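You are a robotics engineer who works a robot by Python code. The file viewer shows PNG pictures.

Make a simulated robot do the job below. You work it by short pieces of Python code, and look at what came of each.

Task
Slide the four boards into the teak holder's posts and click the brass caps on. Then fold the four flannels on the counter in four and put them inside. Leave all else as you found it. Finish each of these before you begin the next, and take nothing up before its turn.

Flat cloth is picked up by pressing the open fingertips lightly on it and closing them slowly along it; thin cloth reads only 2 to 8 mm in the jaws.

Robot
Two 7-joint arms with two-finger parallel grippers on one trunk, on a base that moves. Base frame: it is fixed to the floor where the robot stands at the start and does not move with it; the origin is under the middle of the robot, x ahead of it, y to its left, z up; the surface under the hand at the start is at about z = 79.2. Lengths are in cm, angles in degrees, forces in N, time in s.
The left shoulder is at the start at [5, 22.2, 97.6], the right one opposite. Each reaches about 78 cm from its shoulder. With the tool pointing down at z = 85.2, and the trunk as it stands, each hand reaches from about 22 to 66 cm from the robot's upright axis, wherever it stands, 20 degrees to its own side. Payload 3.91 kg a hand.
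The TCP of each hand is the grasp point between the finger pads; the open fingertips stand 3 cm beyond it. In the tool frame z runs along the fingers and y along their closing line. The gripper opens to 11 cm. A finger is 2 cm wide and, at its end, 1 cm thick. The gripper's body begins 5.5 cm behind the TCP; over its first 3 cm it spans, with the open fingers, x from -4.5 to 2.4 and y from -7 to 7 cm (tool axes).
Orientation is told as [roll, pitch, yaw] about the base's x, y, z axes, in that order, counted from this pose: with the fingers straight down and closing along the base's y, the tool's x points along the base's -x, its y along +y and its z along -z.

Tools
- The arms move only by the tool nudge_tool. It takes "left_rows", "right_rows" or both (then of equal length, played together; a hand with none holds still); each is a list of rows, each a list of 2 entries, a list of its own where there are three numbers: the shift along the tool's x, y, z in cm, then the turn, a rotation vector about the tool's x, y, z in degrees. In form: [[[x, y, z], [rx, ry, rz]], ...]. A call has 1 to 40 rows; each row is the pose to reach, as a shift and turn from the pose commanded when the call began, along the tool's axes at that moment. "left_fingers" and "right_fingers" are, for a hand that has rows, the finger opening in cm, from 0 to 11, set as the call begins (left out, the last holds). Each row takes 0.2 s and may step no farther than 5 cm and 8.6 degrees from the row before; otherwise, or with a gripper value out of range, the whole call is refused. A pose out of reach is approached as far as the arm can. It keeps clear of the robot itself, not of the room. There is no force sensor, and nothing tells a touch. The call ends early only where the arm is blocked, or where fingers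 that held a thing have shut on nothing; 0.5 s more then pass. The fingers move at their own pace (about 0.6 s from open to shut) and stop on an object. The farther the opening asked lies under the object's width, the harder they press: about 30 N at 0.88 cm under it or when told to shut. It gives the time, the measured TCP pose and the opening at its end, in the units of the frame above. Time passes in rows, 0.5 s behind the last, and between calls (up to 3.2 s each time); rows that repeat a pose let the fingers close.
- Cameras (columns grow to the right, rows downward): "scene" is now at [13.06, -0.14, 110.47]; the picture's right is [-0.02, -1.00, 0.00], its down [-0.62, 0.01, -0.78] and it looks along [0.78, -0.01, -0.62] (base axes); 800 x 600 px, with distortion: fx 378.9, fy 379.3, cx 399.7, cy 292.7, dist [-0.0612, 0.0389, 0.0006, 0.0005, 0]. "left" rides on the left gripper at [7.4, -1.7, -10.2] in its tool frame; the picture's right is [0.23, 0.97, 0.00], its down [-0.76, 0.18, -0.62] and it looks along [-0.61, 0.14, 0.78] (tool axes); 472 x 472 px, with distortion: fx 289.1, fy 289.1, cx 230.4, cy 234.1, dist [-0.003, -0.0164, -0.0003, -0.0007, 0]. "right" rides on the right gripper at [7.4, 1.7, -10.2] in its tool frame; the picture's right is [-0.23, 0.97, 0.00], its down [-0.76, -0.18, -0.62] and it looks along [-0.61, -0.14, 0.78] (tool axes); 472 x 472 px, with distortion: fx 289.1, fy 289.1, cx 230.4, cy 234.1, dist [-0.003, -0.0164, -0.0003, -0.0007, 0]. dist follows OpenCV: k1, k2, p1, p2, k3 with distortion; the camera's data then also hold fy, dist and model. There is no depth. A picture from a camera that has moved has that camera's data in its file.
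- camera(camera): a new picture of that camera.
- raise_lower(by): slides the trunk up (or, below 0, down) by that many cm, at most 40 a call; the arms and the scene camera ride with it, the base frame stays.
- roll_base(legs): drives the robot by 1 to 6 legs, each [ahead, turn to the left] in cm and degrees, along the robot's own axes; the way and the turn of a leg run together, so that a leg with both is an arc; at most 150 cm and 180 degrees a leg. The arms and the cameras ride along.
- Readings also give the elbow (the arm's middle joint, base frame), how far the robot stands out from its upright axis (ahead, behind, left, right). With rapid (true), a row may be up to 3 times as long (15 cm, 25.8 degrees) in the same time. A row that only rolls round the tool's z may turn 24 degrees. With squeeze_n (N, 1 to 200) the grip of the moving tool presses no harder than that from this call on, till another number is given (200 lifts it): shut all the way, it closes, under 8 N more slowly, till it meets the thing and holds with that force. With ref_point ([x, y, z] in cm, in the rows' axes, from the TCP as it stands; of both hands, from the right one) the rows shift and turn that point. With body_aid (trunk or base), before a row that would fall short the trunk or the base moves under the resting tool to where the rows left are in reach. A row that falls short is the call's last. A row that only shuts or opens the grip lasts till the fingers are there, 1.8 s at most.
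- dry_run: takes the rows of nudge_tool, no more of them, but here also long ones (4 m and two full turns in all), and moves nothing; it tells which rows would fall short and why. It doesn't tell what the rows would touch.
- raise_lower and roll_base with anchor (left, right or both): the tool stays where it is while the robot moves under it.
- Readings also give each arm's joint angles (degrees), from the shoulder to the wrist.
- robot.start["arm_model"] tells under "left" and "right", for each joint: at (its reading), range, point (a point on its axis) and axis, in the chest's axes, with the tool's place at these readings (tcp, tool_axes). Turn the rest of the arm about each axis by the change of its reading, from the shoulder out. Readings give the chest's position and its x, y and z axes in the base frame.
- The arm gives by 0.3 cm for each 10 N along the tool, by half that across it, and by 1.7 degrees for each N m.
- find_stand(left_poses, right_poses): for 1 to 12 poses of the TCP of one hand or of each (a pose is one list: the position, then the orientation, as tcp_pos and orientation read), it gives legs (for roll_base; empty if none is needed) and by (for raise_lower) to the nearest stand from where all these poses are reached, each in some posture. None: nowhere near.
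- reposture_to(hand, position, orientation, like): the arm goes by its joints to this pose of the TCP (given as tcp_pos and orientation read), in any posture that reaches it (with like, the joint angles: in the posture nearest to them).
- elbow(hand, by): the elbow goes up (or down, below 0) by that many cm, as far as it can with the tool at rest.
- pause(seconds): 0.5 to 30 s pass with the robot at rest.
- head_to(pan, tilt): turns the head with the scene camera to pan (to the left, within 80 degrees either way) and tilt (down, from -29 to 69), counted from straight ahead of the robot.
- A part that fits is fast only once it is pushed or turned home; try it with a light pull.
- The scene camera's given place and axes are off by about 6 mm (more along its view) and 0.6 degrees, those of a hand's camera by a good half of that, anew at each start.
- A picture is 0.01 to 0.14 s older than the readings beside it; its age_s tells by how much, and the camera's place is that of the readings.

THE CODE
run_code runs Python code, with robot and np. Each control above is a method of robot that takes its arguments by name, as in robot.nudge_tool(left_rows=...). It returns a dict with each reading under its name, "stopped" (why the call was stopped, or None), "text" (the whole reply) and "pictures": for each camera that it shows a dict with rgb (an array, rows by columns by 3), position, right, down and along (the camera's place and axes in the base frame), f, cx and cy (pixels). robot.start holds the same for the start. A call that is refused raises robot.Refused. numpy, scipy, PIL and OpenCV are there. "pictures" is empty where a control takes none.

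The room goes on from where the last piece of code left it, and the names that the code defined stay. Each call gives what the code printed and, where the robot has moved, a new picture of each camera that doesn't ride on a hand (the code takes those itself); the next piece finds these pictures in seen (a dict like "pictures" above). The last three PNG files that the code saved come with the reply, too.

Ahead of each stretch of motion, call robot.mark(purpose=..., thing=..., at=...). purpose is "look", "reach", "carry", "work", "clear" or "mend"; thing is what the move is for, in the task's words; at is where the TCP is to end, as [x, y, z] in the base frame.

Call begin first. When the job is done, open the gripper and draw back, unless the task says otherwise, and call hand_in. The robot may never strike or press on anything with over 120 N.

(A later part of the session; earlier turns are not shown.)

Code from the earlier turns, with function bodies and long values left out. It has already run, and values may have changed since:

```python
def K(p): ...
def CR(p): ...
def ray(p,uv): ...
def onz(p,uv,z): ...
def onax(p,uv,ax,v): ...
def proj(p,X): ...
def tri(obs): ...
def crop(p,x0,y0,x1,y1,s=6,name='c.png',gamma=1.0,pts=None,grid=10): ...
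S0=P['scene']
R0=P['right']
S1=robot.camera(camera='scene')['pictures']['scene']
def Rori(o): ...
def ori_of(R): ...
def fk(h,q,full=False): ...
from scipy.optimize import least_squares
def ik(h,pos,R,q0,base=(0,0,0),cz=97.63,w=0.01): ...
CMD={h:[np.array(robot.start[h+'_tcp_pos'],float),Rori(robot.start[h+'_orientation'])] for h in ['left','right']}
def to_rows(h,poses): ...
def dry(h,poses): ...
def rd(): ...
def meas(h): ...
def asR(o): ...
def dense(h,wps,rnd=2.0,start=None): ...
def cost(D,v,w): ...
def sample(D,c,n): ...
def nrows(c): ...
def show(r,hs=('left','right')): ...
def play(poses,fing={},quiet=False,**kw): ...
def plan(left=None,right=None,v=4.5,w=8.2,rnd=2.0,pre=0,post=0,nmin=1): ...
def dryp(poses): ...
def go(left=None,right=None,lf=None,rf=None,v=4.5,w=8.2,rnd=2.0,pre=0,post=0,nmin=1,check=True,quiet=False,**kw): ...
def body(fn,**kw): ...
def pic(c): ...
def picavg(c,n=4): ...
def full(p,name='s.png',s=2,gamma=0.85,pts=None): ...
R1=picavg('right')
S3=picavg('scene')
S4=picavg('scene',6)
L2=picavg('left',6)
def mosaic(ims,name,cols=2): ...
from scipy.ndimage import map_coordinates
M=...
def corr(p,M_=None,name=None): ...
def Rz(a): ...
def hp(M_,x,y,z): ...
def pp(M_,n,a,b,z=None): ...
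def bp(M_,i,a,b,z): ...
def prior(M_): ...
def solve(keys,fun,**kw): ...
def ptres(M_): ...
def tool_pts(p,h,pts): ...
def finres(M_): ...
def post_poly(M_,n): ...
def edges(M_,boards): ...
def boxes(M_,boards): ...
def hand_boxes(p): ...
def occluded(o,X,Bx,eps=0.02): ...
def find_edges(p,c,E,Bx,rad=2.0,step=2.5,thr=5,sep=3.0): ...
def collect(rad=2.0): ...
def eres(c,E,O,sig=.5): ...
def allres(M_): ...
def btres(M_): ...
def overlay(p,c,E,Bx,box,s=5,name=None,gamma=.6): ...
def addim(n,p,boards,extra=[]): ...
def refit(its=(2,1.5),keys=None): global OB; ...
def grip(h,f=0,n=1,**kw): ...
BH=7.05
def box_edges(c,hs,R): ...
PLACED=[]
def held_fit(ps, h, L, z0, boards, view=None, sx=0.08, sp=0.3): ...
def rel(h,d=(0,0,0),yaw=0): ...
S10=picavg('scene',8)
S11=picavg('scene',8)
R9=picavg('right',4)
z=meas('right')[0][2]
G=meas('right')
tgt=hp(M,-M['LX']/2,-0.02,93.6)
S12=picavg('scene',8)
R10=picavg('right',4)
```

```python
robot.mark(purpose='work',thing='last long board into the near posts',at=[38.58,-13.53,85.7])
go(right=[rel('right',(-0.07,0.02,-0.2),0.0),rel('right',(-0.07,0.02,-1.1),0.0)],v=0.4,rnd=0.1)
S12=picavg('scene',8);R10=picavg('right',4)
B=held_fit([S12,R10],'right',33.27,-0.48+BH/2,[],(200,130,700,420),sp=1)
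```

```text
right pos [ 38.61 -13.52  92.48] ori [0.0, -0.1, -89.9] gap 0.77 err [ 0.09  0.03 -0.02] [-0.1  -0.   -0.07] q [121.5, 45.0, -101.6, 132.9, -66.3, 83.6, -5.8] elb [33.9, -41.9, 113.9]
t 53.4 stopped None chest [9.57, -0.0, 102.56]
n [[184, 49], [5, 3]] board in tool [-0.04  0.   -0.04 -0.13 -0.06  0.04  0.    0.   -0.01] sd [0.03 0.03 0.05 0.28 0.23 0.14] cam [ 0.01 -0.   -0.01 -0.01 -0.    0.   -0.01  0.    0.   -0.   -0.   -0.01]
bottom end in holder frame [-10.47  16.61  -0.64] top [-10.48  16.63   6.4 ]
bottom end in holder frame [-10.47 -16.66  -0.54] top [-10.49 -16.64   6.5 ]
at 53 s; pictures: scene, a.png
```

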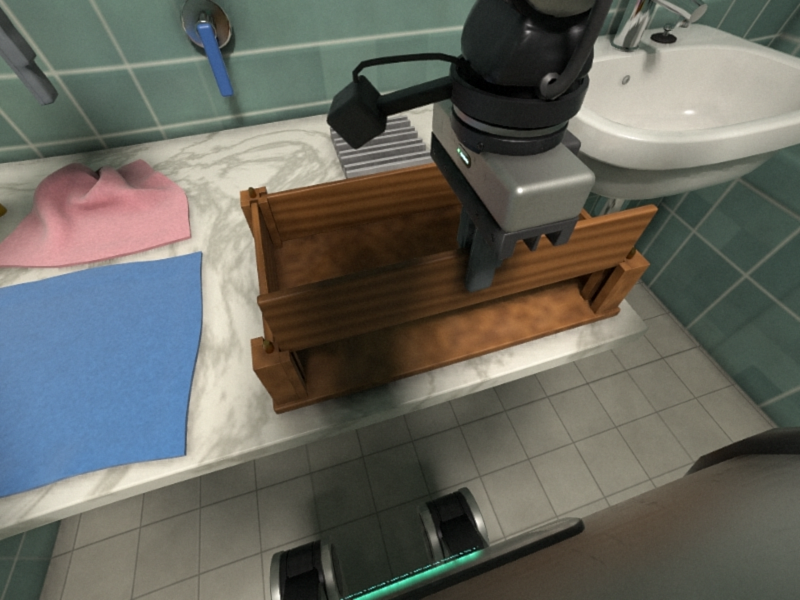

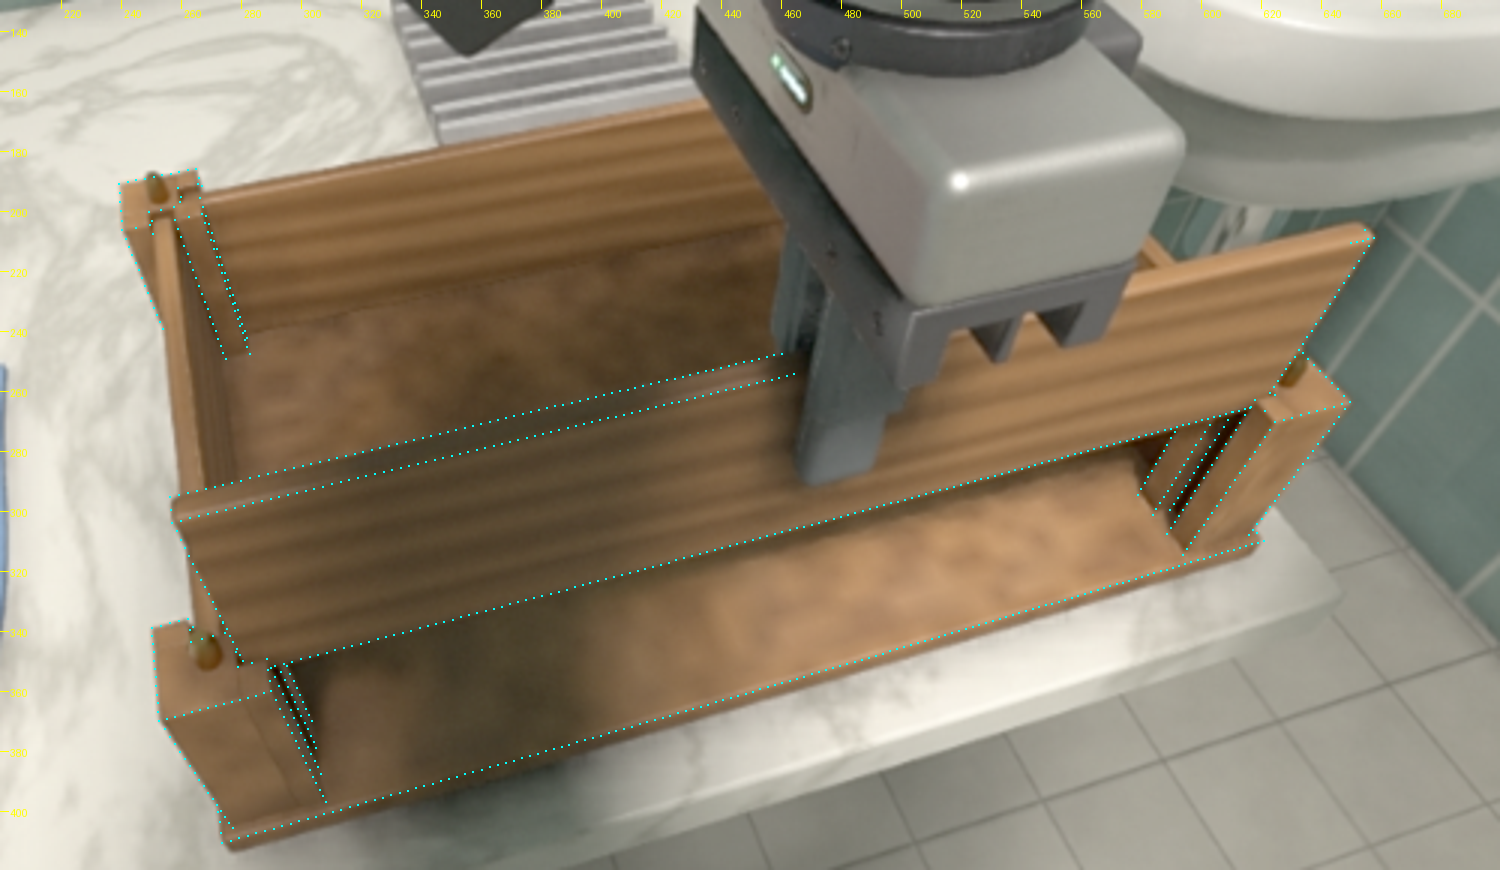

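```python
go(right=[(CMD['right'][0]*[1,1,0]+[0,0,85.45],None)],v=1.3)
B=held_fit([picavg('scene',6),picavg('right',4)],'right',33.27,-0.48+BH/2,[],sp=1)
def cyl_sil(c,ctr,r,h,n=48,Rm=np.eye(3)):
    # silhouette sample points of a cylinder (base centre ctr): list of (angle, height frac, kind)
    o=Rm.T@(np.array(c['position'])-ctr); az=np.arctan2(o[1],o[0]); d=np.hypot(o[0],o[1]); out=[]
    ph=np.arccos(min(1,r/d)) if d>r else 0
    for a in np.linspace(0,2*np.pi,n,endpoint=False):
        da=abs((a-az+np.pi)%(2*np.pi)-np.pi)
        if da>ph+.15: out.append((a,1,0))
        if da<ph-.15: out.append((a,0,0))
    if ph>0.3:
        for t in(.25,.5,.75): out+=[(az+ph,t,1),(az-ph,t,1)]
    return np.array(out)
def cyl_pts(S,ctr,r,h,Rm=np.eye(3)): return ctr+np.c_[r*np.cos(S[:,0]),r*np.sin(S[:,0]),h*S[:,1]]@Rm.T
def sample_edge(p,uv,nr,rad,chroma=True):
    img=(p['rgb']/255.)**.8*255; s=np.arange(-rad-1,rad+1.01,.25); H,W=img.shape[:2]
    if not(4<uv[0]<W-5 and 4<uv[1]<H-5): return None
    tg=np.array([nr[1],-nr[0]]);pr=0
    for a in(-.6,0,.6):
        q=uv+a*tg+s[:,None]*nr
        pr=pr+np.stack([map_coordinates(img[...,ch],[q[:,1],q[:,0]],order=1) for ch in range(3)],1)/3
    g=np.linalg.norm(pr[6:]-pr[:-6],axis=1)/1.5; ss=s[3:-3]; k=np.argmax(g)
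    if g[k]<6 or k<=1 or k>=len(g)-2: return None
    w=np.clip(g-.6*g[k],0,None)*(np.abs(ss-ss[k])<=1.25)
    return uv+(w@ss/w.sum())*nr
def cap_fit(ps,x0,free=(0,1,2,3,4),rads=(4,2.5,1.5),name='a.png',extra=[]):
    x=np.array(x0,float); free=list(free)
    for rad in rads:
        ob=[]
        for p in ps:
            c=corr(p);S=cyl_sil(c,x[:3],x[3],x[4]);X=cyl_pts(S,x[:3],x[3],x[4]);uv=proj(c,X)
            S2=S+np.where(S[:,2:3]==0,[[.01,0,0]],[[0,.01,0]]);tg=proj(c,cyl_pts(S2,x[:3],x[3],x[4]))-uv;tg/=np.linalg.norm(tg,axis=1)[:,None];nr=np.c_[-tg[:,1],tg[:,0]]
            occ=occluded(np.array(c['position']),X,hand_boxes(p)+extra)
            o=[(S[j],e,nr[j]) for j in range(len(S)) if not occ[j] for e in [sample_edge(p,uv[j],nr[j],rad)] if e is not None]
            if o: ob.append((c,np.array([a[0] for a in o]),np.array([a[1] for a in o]),np.array([a[2] for a in o])))
        def f(y):
            z=x.copy();z[free]=y
            return np.concatenate([((proj(c,cyl_pts(S,z[:3],z[3],z[4]))-e)*nr).sum(1) for c,S,e,nr in ob])
        s=least_squares(f,x[free],loss='cauchy',f_scale=.5);x[free]=s.x
    print('cap',x,'n',[len(o[1]) for o in ob],'rms',np.sqrt(np.mean(s.fun**2)).round(2))
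    if name:
        ims=[]
        for p in ps:
            c=corr(p);uv=proj(c,cyl_pts(cyl_sil(c,x[:3],x[3],x[4]),x[:3],x[3],x[4]));u,v=uv.mean(0).astype(int)
            k=20 if np.ptp(uv[:,0])<30 else 50
            ims.append(crop(p,u-k,v-k,u+k,v+k,200//k,None,.7,pts=uv))
        mosaic(ims,name,min(4,len(ims)))
    return x
x,e=tri([(corr(S0),(568,221)),(corr(R0),(205.5,227))]);print(x)
CR0=cap_fit([S0,S3,S4,R0,R1,S10],[x[0],x[1],78.2,1.4,2.0],name='a.png')
CL=[]
for uv,uv2,nm in [((413.3,210.5),(449,24),None),((432.6,185.5),(412,147.5),'b.png'),((461,179.5),(360,190),'c.png')]:
    x,e=tri([(corr(S1),uv),(corr(L2),uv2)]);print(x,e)
    CL.append(cap_fit([S0,S1,L2],[x[0],x[1],*CR0[2:]],free=(0,1),name=nm))
```

```text
right pos [ 38.59 -13.53  85.72] ori [0.1, -0.1, -89.9] gap 0.77 err [0.07 0.02 0.27] [-0.1  -0.1  -0.07] q [114.2, 43.8, -109.7, 136.0, -79.6, 76.1, -2.1] elb [35.6, -41.5, 111.3]
t 55.3 stopped None chest [9.53, 0.01, 102.57]
n [[174, 16], [3, 3]] board in tool [-0.03  0.01 -0.03 -0.15 -0.15  0.07  0.   -0.01 -0.01] sd [0.05 0.03 0.06 0.32 0.32 0.2 ] cam [ 0.01  0.01 -0.01 -0.   -0.01  0.   -0.01  0.    0.   -0.   -0.   -0.  ]
bottom end in holder frame [-10.46  16.6   -7.44] top [-10.49  16.63  -0.39]
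bottom end in holder frame [-10.48 -16.67  -7.29] top [-10.51 -16.64  -0.25]
[ 69.67 -29.57  80.31]
cap [ 70.05 -29.95  77.99   1.54   1.89] n [49, 50, 47, 50, 48, 49] rms 0.21
[61.3  41.86 79.81] [array([0.8, 0.6]), array([2.2, 0. ])]
cap [61.21 41.88 77.99  1.54  1.89] n [50, 48, 27] rms 0.34
[72.54 45.3  80.01] [array([0.4, 0.3]), array([1. , 0.1])]
cap [72.71 45.33 77.99  1.54  1.89] n [45, 43, 48] rms 0.41
[79.02 42.39 79.92] [array([0.7, 0.4]), array([1.4, 0.2])]
cap [79.22 42.46 77.99  1.54  1.89] n [50, 49, 37] rms 0.29
at 55 s; pictures: scene, a.png, b.png, c.png
```

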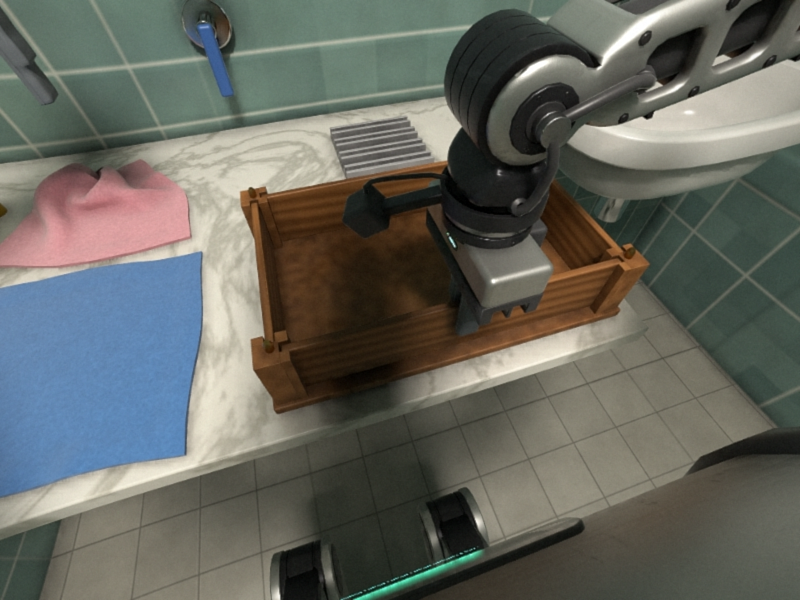

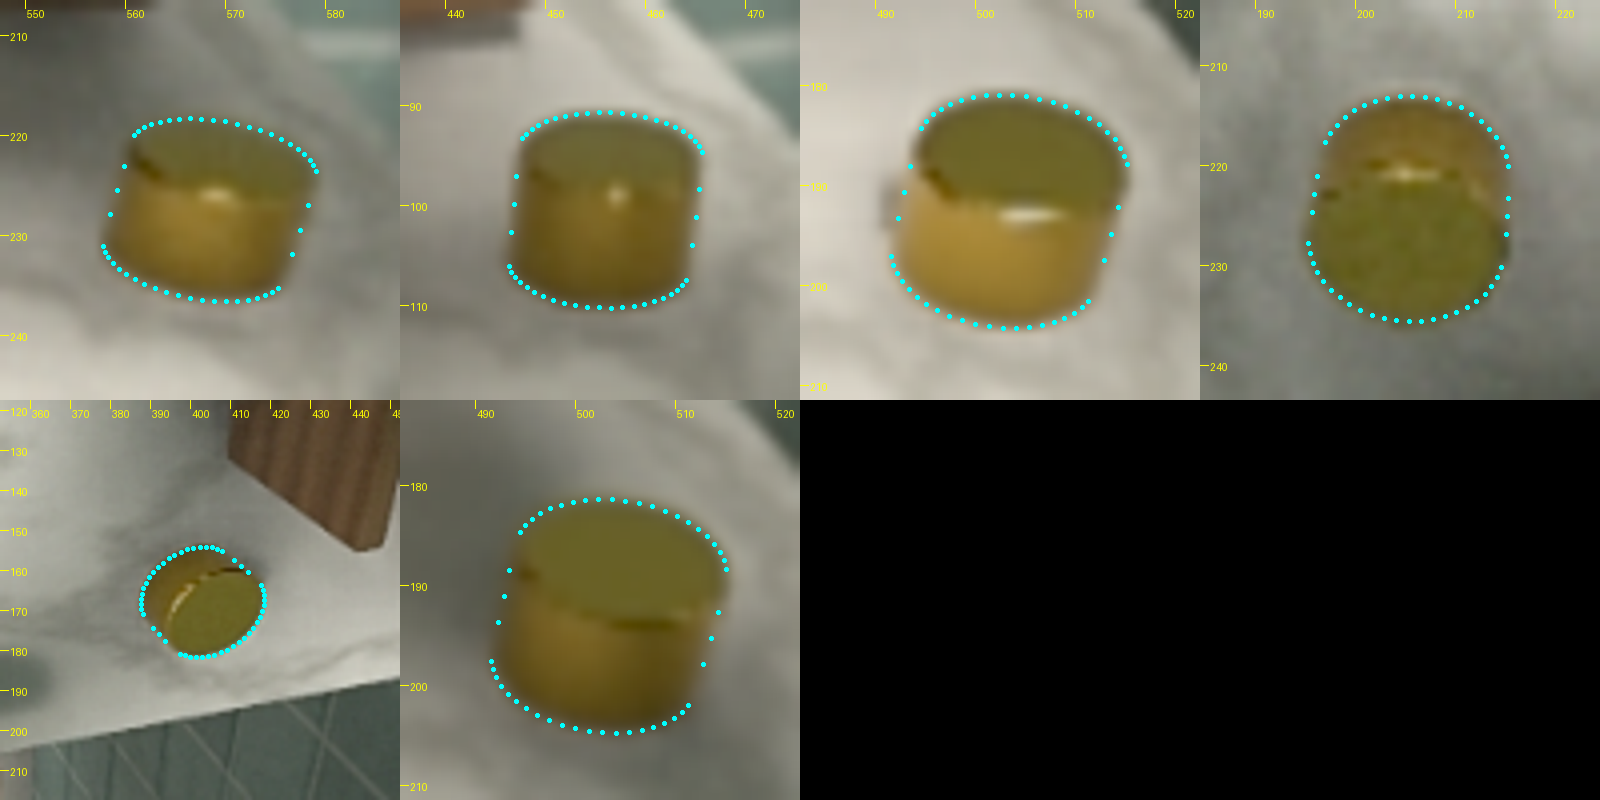

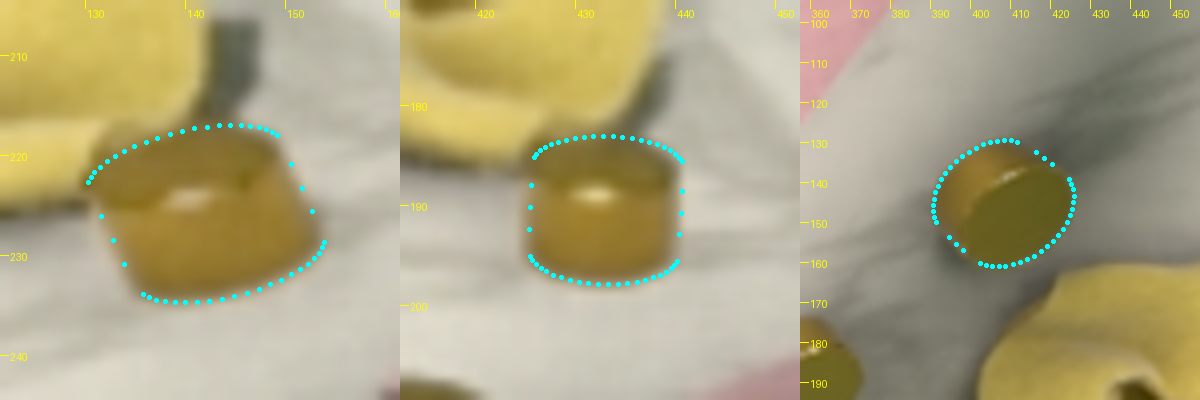

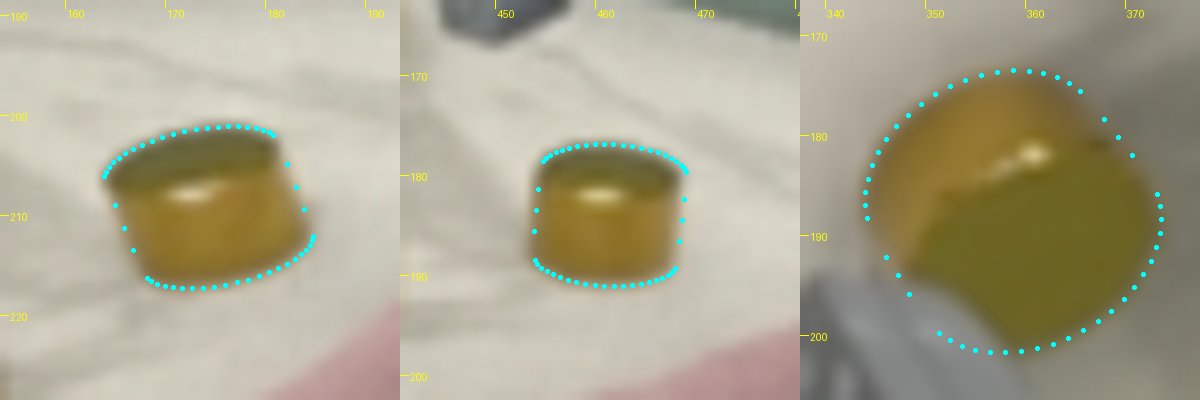

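```python
PLACED.append((hp(M,-M['LX']/2,0,82.75),np.array([.76,33.27,7.05])/2,Rz(M['yaw'])))
robot.mark(purpose='clear',thing='last long board',at=[38.6,-13.53,93])
p0=CMD['right'][0].copy()
grip('right',5.0,quiet=True)
robot.mark(purpose='reach',thing='brass cap behind the holder',at=[70.05,-29.95,81.35])
go(right=[([p0[0],p0[1],93.5],None),([70.05,-29.95,92.5],-90),([70.05,-29.95,85],-90)],v=4.3,rnd=2.5)
R11=picavg('right',4)
x=cap_fit([R11],CR0,free=(0,1),name='a.png')
full(R11,'r.png')
```

```text
right pos [ 70.07 -30.    85.13] ori [0.1, -0.1, -89.9] gap 5.02 err [ 0.02 -0.05  0.13] [-0.1 -0.1  0.1] q [97.3, 28.1, -106.0, 42.4, -76.5, 86.3, -77.1] elb [41.6, -34.6, 105.5]
t 59.4 stopped None chest [9.56, -0.0, 102.57]
cap [ 70.13 -29.96  77.99   1.54   1.89] n [45] rms 0.53
at 59 s; pictures: scene, a.png, r.png
```

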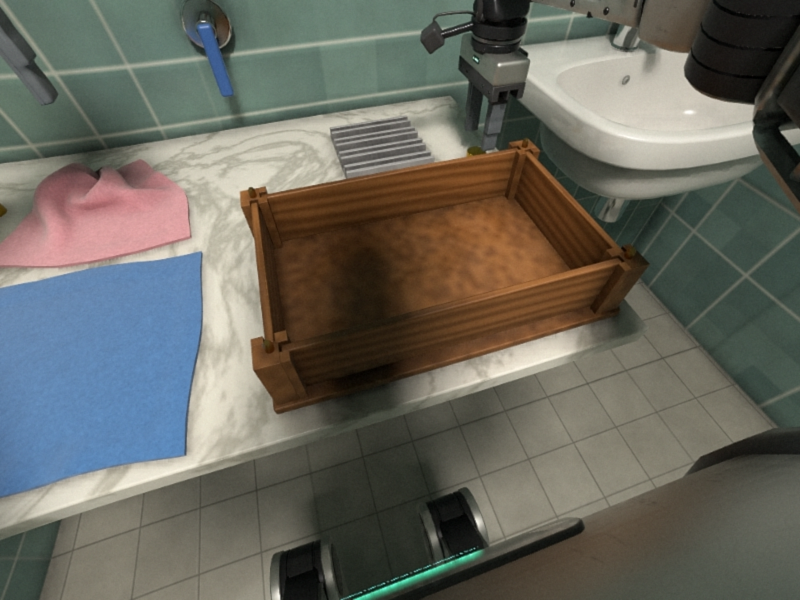

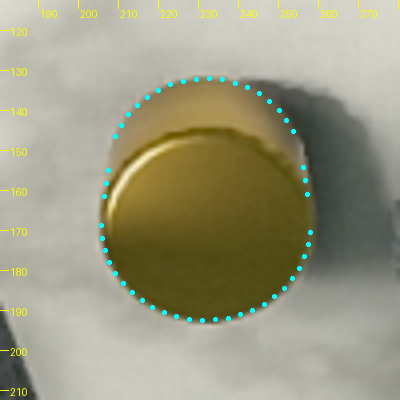

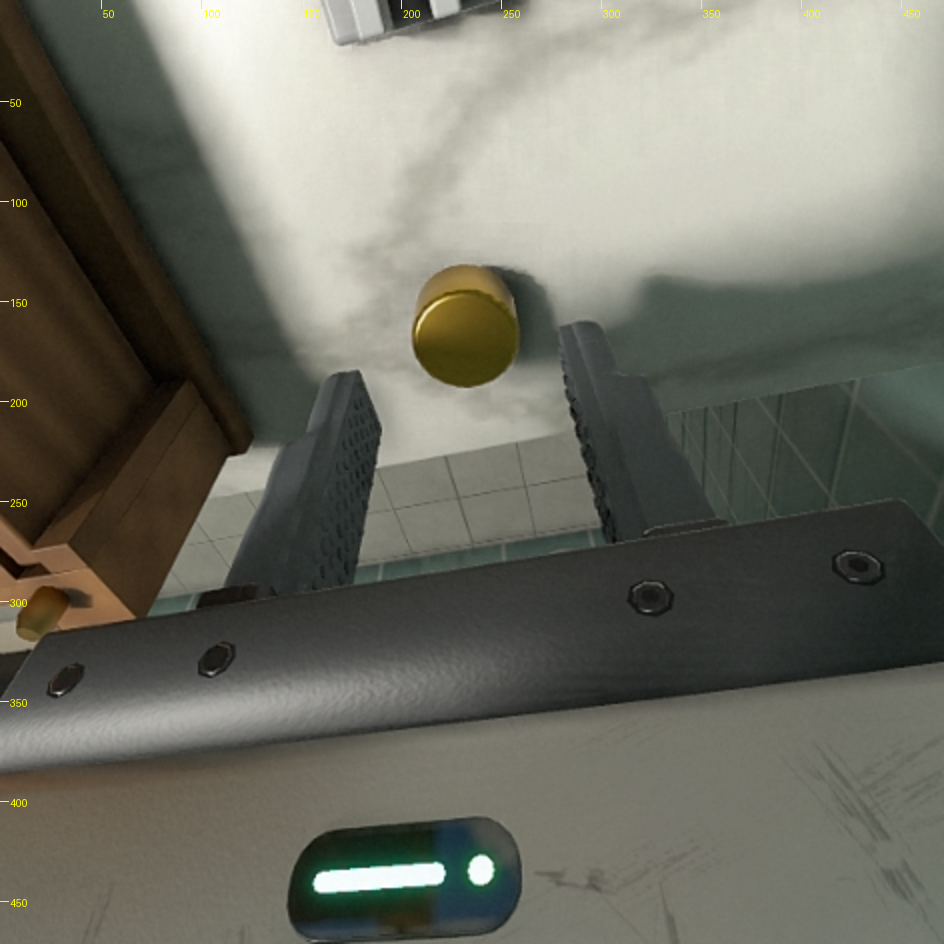

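```python
def ring(c0,r,n=24): return np.array([c0+[r*np.cos(a),r*np.sin(a),0] for a in np.linspace(0,2*np.pi,n,endpoint=False)])
ims=[]
for p,n in [(R11,'FR'),(S4,'NL'),(S4,'NR'),(S4,'FL'),(R1,'FR'),(S12,'NL')]:
    c=corr(p);b=pp(M,n,0,0);uv=proj(c,np.r_[ring(b,.42),ring(b+[0,0,1.2],.25,12)]);u,v=uv.mean(0).astype(int)
    ims.append(crop(p,u-20,v-20,u+20,v+20,10,None,.6,pts=uv))
mosaic(ims,'b.png',3)
go(right=[([70.08,-29.93,81.3],-90)],v=2)
grip('right',0)
G=meas('right')
R12=picavg('right',4)
xg=cap_fit([R12],CR0,free=(0,1),name='a.png',rads=(3,2,1.5)); print('cap in tool',G[1].T@(xg[:3]-G[0]))
```

```text
right pos [ 70.08 -29.95  81.39] ori [0.1, -0.1, -89.8] gap 5.02 err [ 0.   -0.02  0.09] [-0.1 -0.1  0.2] q [93.5, 28.0, -106.1, 42.3, -77.3, 82.5, -77.1] elb [41.7, -34.5, 103.7]
t 60.3 stopped None chest [9.56, -0.0, 102.57]
right pos [ 70.15 -30.    81.38] ori [0.1, -0.1, -89.9] gap 3.08 err [ 0.07 -0.07  0.08] [-0.1 -0.1  0.1] q [93.4, 27.8, -106.1, 41.8, -77.2, 82.6, -77.3] elb [41.8, -34.4, 103.6]
t 61.0 stopped None chest [9.57, -0.0, 102.56]
cap [ 70.16 -29.97  77.99   1.54   1.89] n [28] rms 0.5
cap in tool [0.04 0.   3.39]
at 61 s; pictures: scene, b.png, a.png
```

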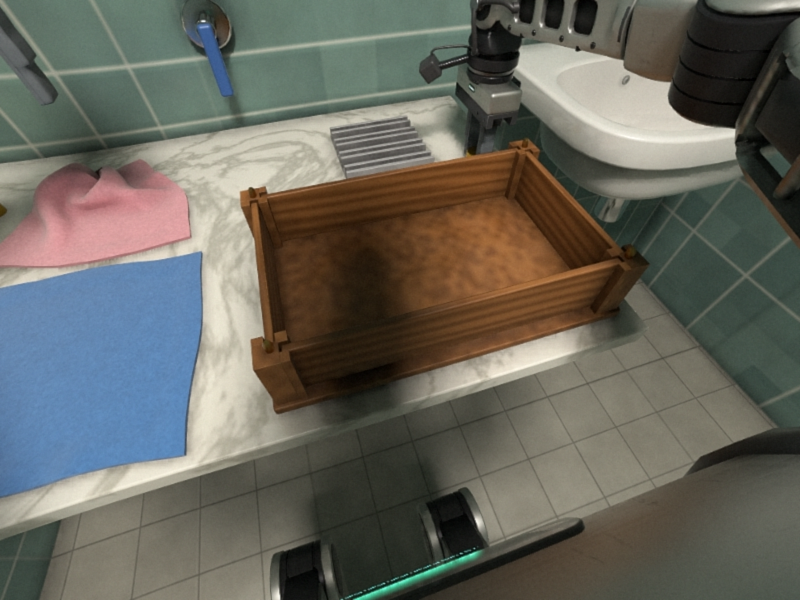

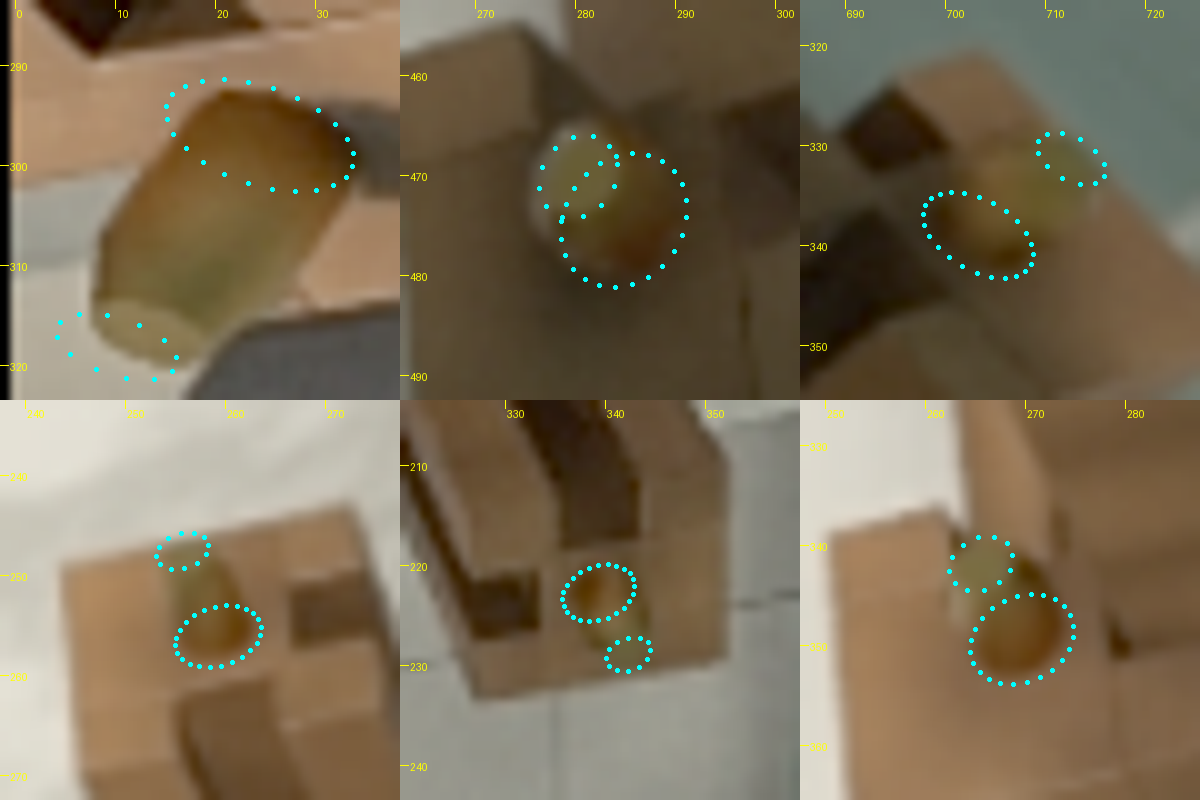

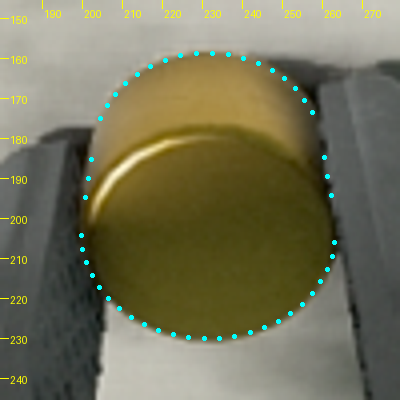

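```python
def above(n,off,R,z): 
    t=pp(M,n,0,0)-R@np.array([off[0],off[1],0]); t[2]=z; return t
tgt=above('FR',(0.04,0),Rori([0,0,-90]),91.6)
robot.mark(purpose='carry',thing='brass cap to the far right post',at=[float(tgt[0]),float(tgt[1]),89.9])
go(right=[([69.5,-30,93],None),(tgt+[0,0,1.6],None),(tgt,None)],v=3.5,rnd=2)
S13=picavg('scene',6);R13=picavg('right',4)
def capview(h,ps,n,zb=3.39,name='a.png'):
    P_,R=meas(h);ims=[]
    for p in ps:
        c=corr(p);b=pp(M,n,0,0);cb=P_+R@[0,0,zb]
        uv=proj(c,np.r_[ring(b,.4,12),ring(cb,1.54),[pp(M,n,a*1.5,b_*1.5) for a in(1,-1) for b_ in(1,-1)]]);u,v=uv.mean(0).astype(int);k=35 if p['cam']=='scene' else 70
        ims.append(crop(p,u-k,v-k,u+k,v+k,350//k,None,.7,pts=uv))
    mosaic(ims,name,len(ims))
capview('right',[S13,R13],'FR')
print(meas('right')[0]-tgt)
```

```text
right pos [ 59.62 -31.07  91.75] ori [0.1, -0.1, -89.9] gap 3.08 err [ 0.01 -0.03  0.15] [-0.1 -0.1  0.1] q [111.6, 50.4, -107.3, 82.7, -76.6, 91.4, -59.7] elb [33.8, -43.9, 109.6]
t 63.2 stopped None chest [9.57, -0.0, 102.57]
[ 0.01 -0.03  0.15]
at 63 s; pictures: scene, a.png
```

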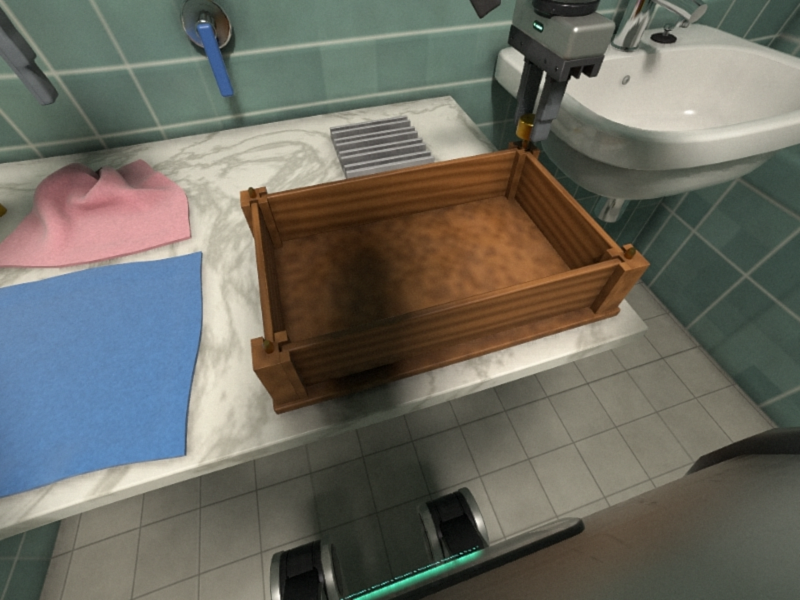

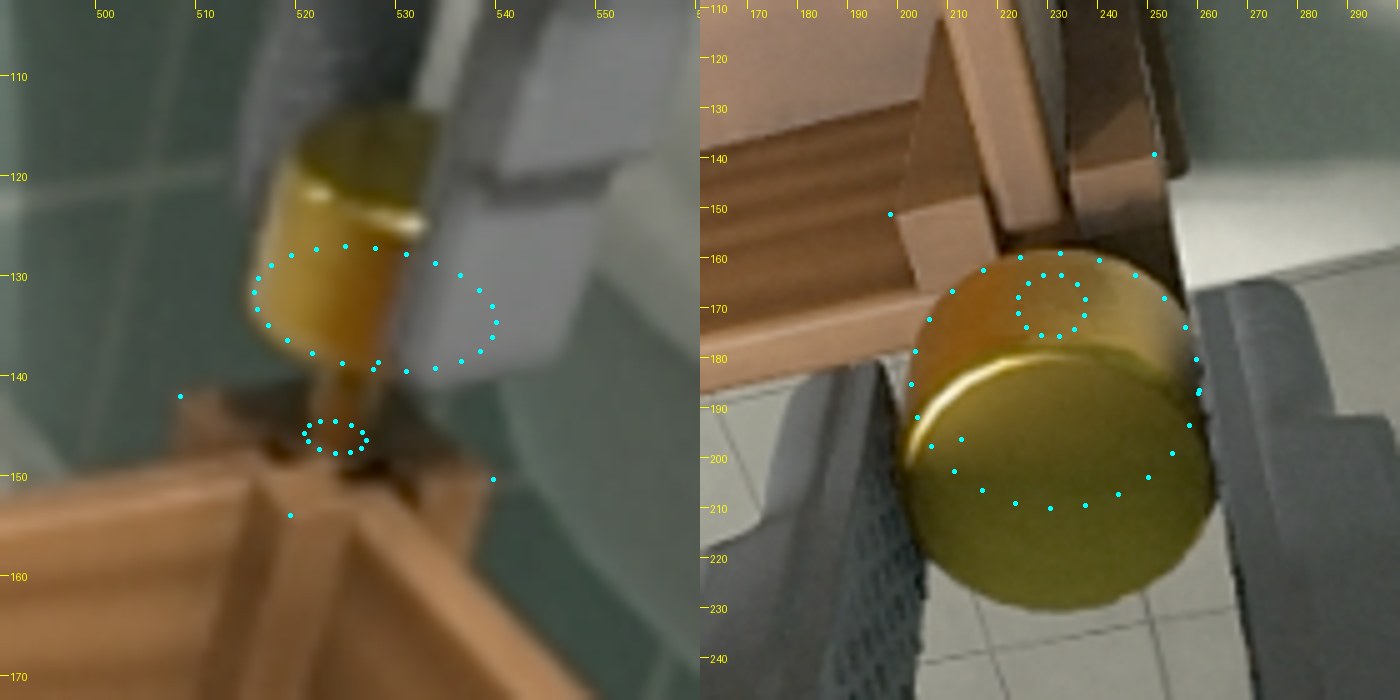

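```python
robot.mark(purpose='work',thing='click the brass cap on the far right post',at=[float(tgt[0]),float(tgt[1]),89.9])
go(right=[(tgt*[1,1,0]+[0.05,0.02,89.8],None)],v=0.5)
S13=picavg('scene',6);R13=picavg('right',4)
capview('right',[S13,R13],'FR')
```

```text
right pos [ 59.66 -31.    90.11] ori [0.2, -0.1, -89.9] gap 3.08 err [-0.    0.02  0.31] [-0.1 -0.2  0.1] q [109.9, 50.7, -107.6, 83.5, -77.7, 89.4, -59.3] elb [33.9, -44.0, 108.9]
t 64.4 stopped None chest [9.53, 0.01, 102.59]
at 64 s; pictures: scene, a.png
```

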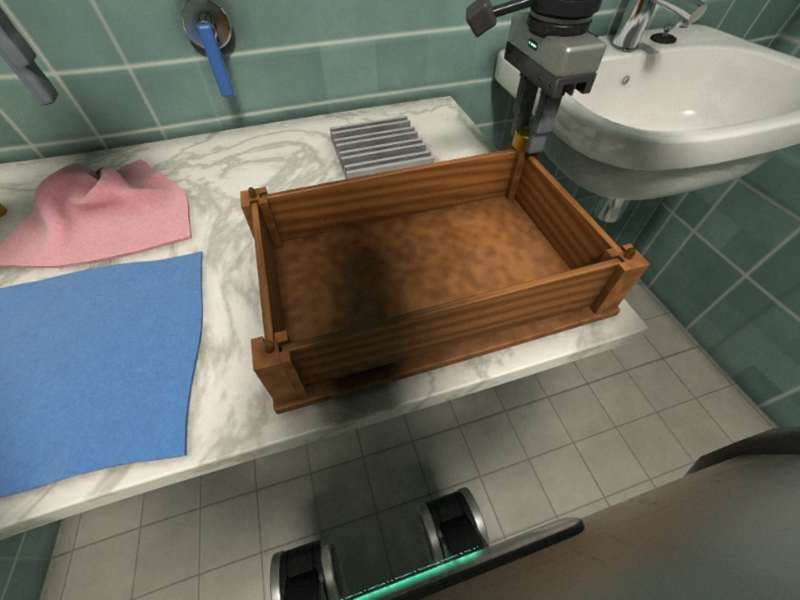

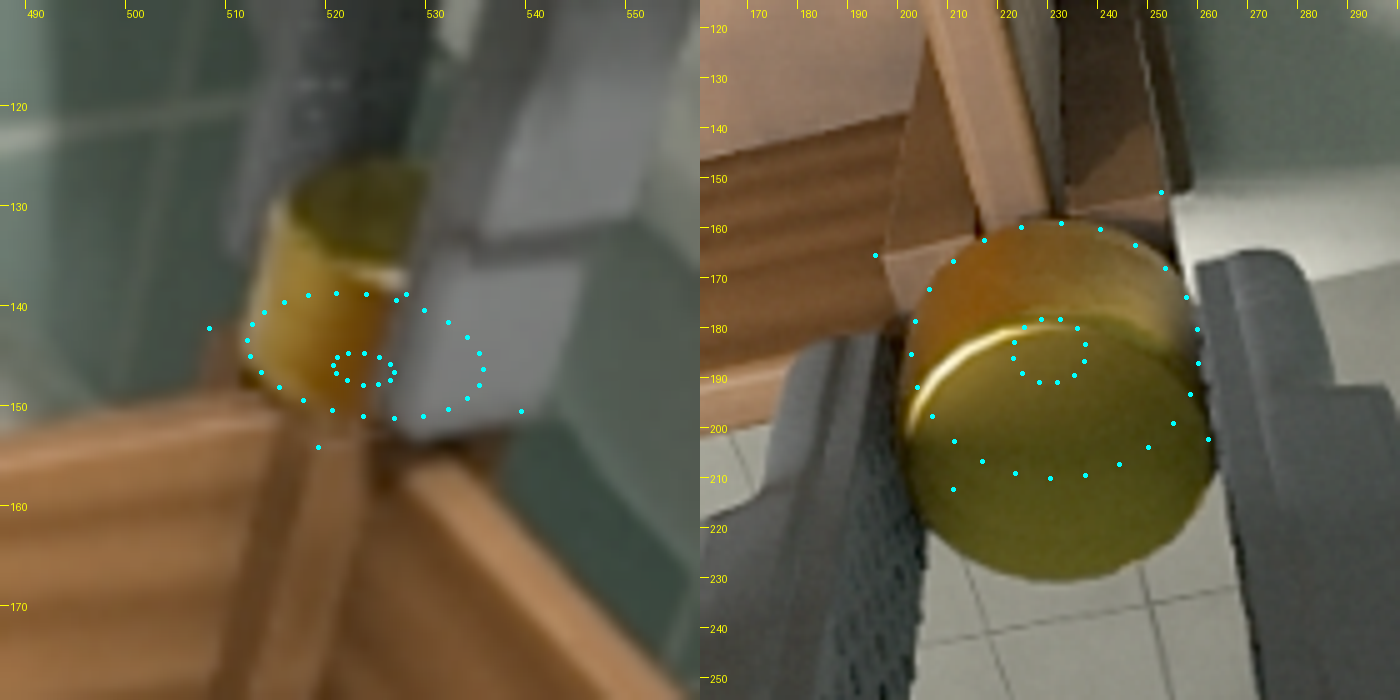

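```python
go(right=[(CMD['right'][0]*[1,1,0]+[0,0,89.1],None)],v=0.35)
S14=picavg('scene',6);R14=picavg('right',4)
capview('right',[S14,R14],'FR')
```

```text
right pos [ 59.64 -30.99  90.  ] ori [0.4, -0.2, -90.0] gap 3.08 err [-0.02  0.03  0.9 ] [-0.2 -0.4  0. ] q [109.6, 50.7, -107.5, 83.6, -77.9, 89.1, -59.2] elb [33.9, -44.1, 108.8]
t 65.1 stopped None chest [9.45, 0.04, 102.6]
at 65 s; pictures: scene, a.png
```

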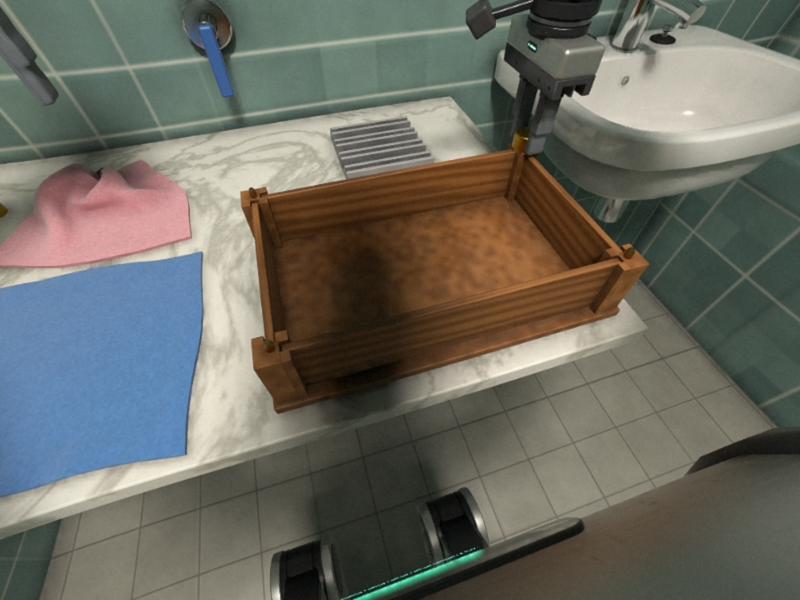

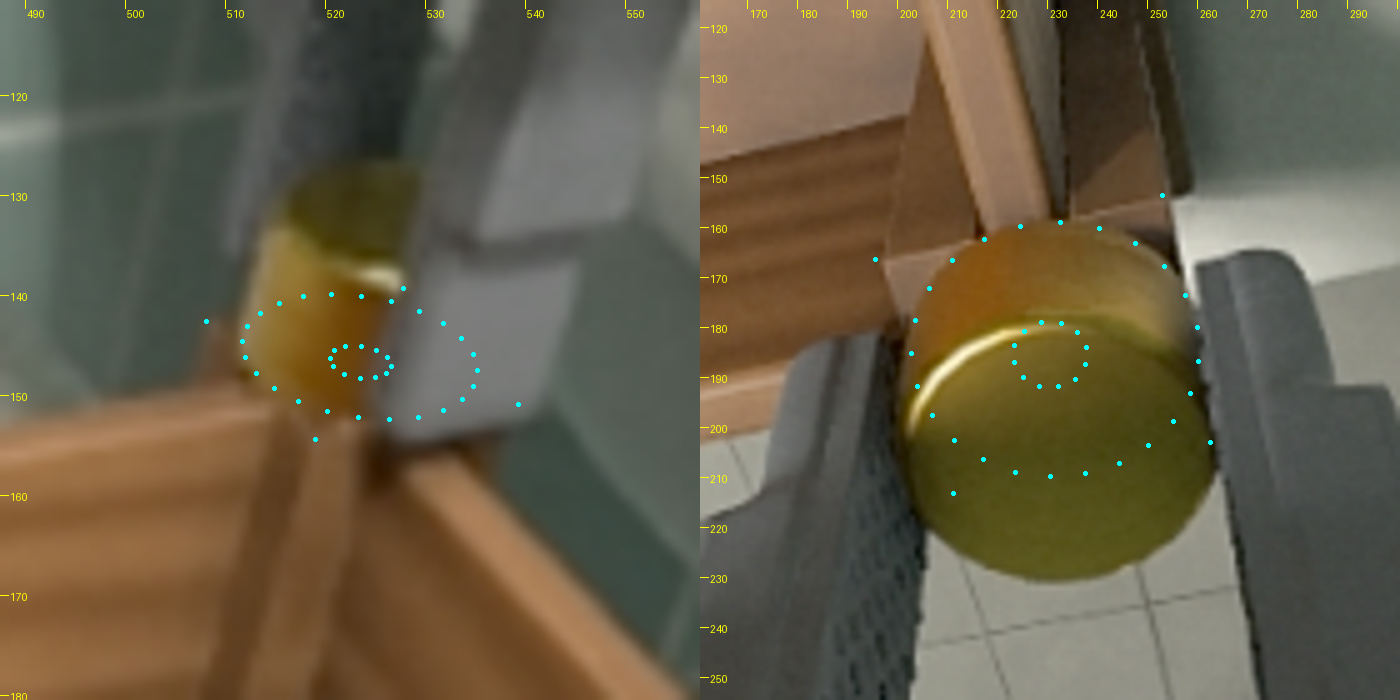

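```python
def pull(h,z0,dz=0.9,sq=2):
    p,R=CMD[h]; f=lambda z:(np.array([p[0],p[1],z]),R)
    return play({h:[f(z0-.3),f(z0),f(z0),f(z0+dz/3),f(z0+2*dz/3),f(z0+dz)]},{h:0},squeeze_n=sq)
robot.mark(purpose='work',thing='light pull on the far right cap',at=[float(tgt[0]),float(tgt[1]),90.9])
pull('right',90.0)
S15=picavg('scene',6);R15=picavg('right',4)
capview('right',[S15,R15],'FR')
xg=cap_fit([R15],[*pp(M,'FR',0,0),1.54,1.89],free=(0,1,2),name='b.png',rads=(4,2,1.5))
```

```text
right pos [ 59.65 -31.    90.96] ori [0.1, -0.1, -90.0] gap 3.16 err [-0.01  0.02  0.06] [-0.1 -0.1  0. ] q [111.7, 50.3, -108.7, 83.1, -76.4, 89.9, -59.4] elb [33.8, -43.9, 109.5]
t 66.7 stopped None chest [9.56, -0.01, 102.56]
cap [ 59.7  -30.88  86.83   1.54   1.89] n [30] rms 0.28
at 67 s; pictures: scene, a.png, b.png
```

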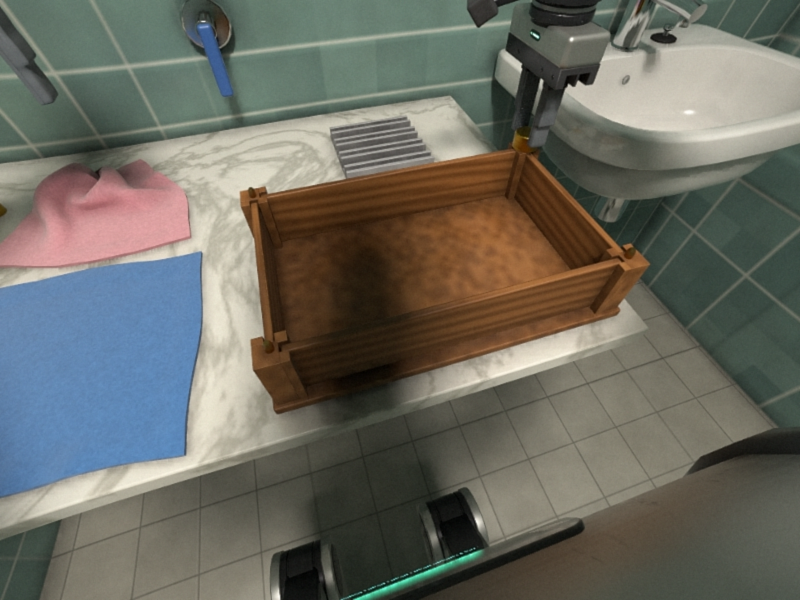

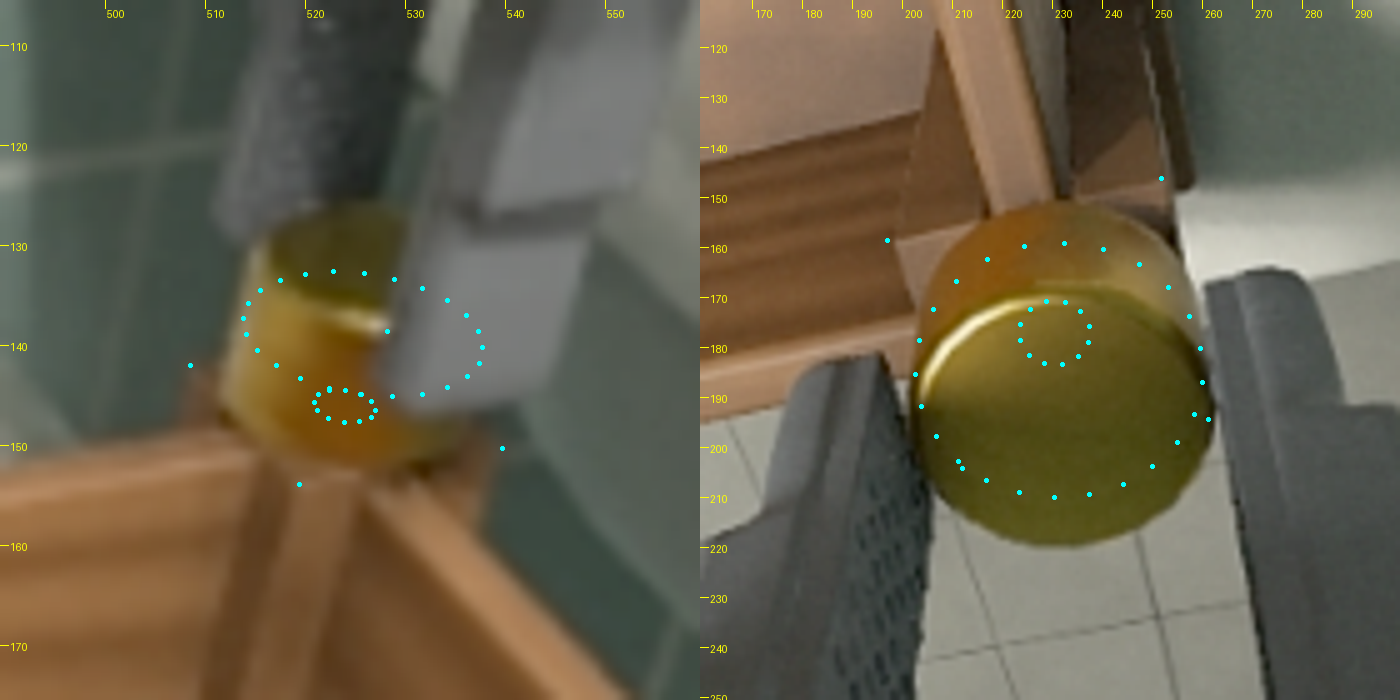

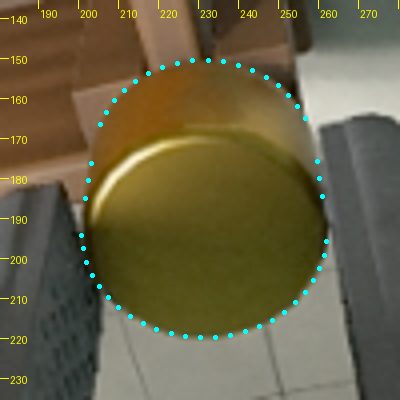

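```python
p,R=CMD['right']; f=lambda dz:(p+[0,0,dz],R)
play({'right':[f(0),f(0),f(0),f(0),f(.12),f(.25)]},{'right':0},squeeze_n=12)
S16=picavg('scene',6);R16=picavg('right',6)
mosaic([crop(R15,180,130,280,230,7,None,.7),crop(R16,180,130,280,230,7,None,.7),crop(S15,490,110,560,180,10,None,.7),crop(S16,490,110,560,180,10,None,.7)],'a.png')
xg=cap_fit([R16],[*pp(M,'FR',0,0),1.54,1.89],free=(0,1,2),name=None,rads=(4,2,1.5))
```

```text
right pos [ 59.65 -31.    90.97] ori [0.1, -0.1, -90.0] gap 3.08 err [-0.01  0.02 -0.18] [-0.1 -0.1  0. ] q [111.7, 50.3, -108.7, 83.2, -76.4, 90.0, -59.4] elb [33.8, -43.9, 109.5]
t 68.0 stopped None chest [9.6, -0.02, 102.55]
cap [ 59.7  -30.87  86.82   1.54   1.89] n [31] rms 0.28
at 68 s; pictures: scene, a.png
```

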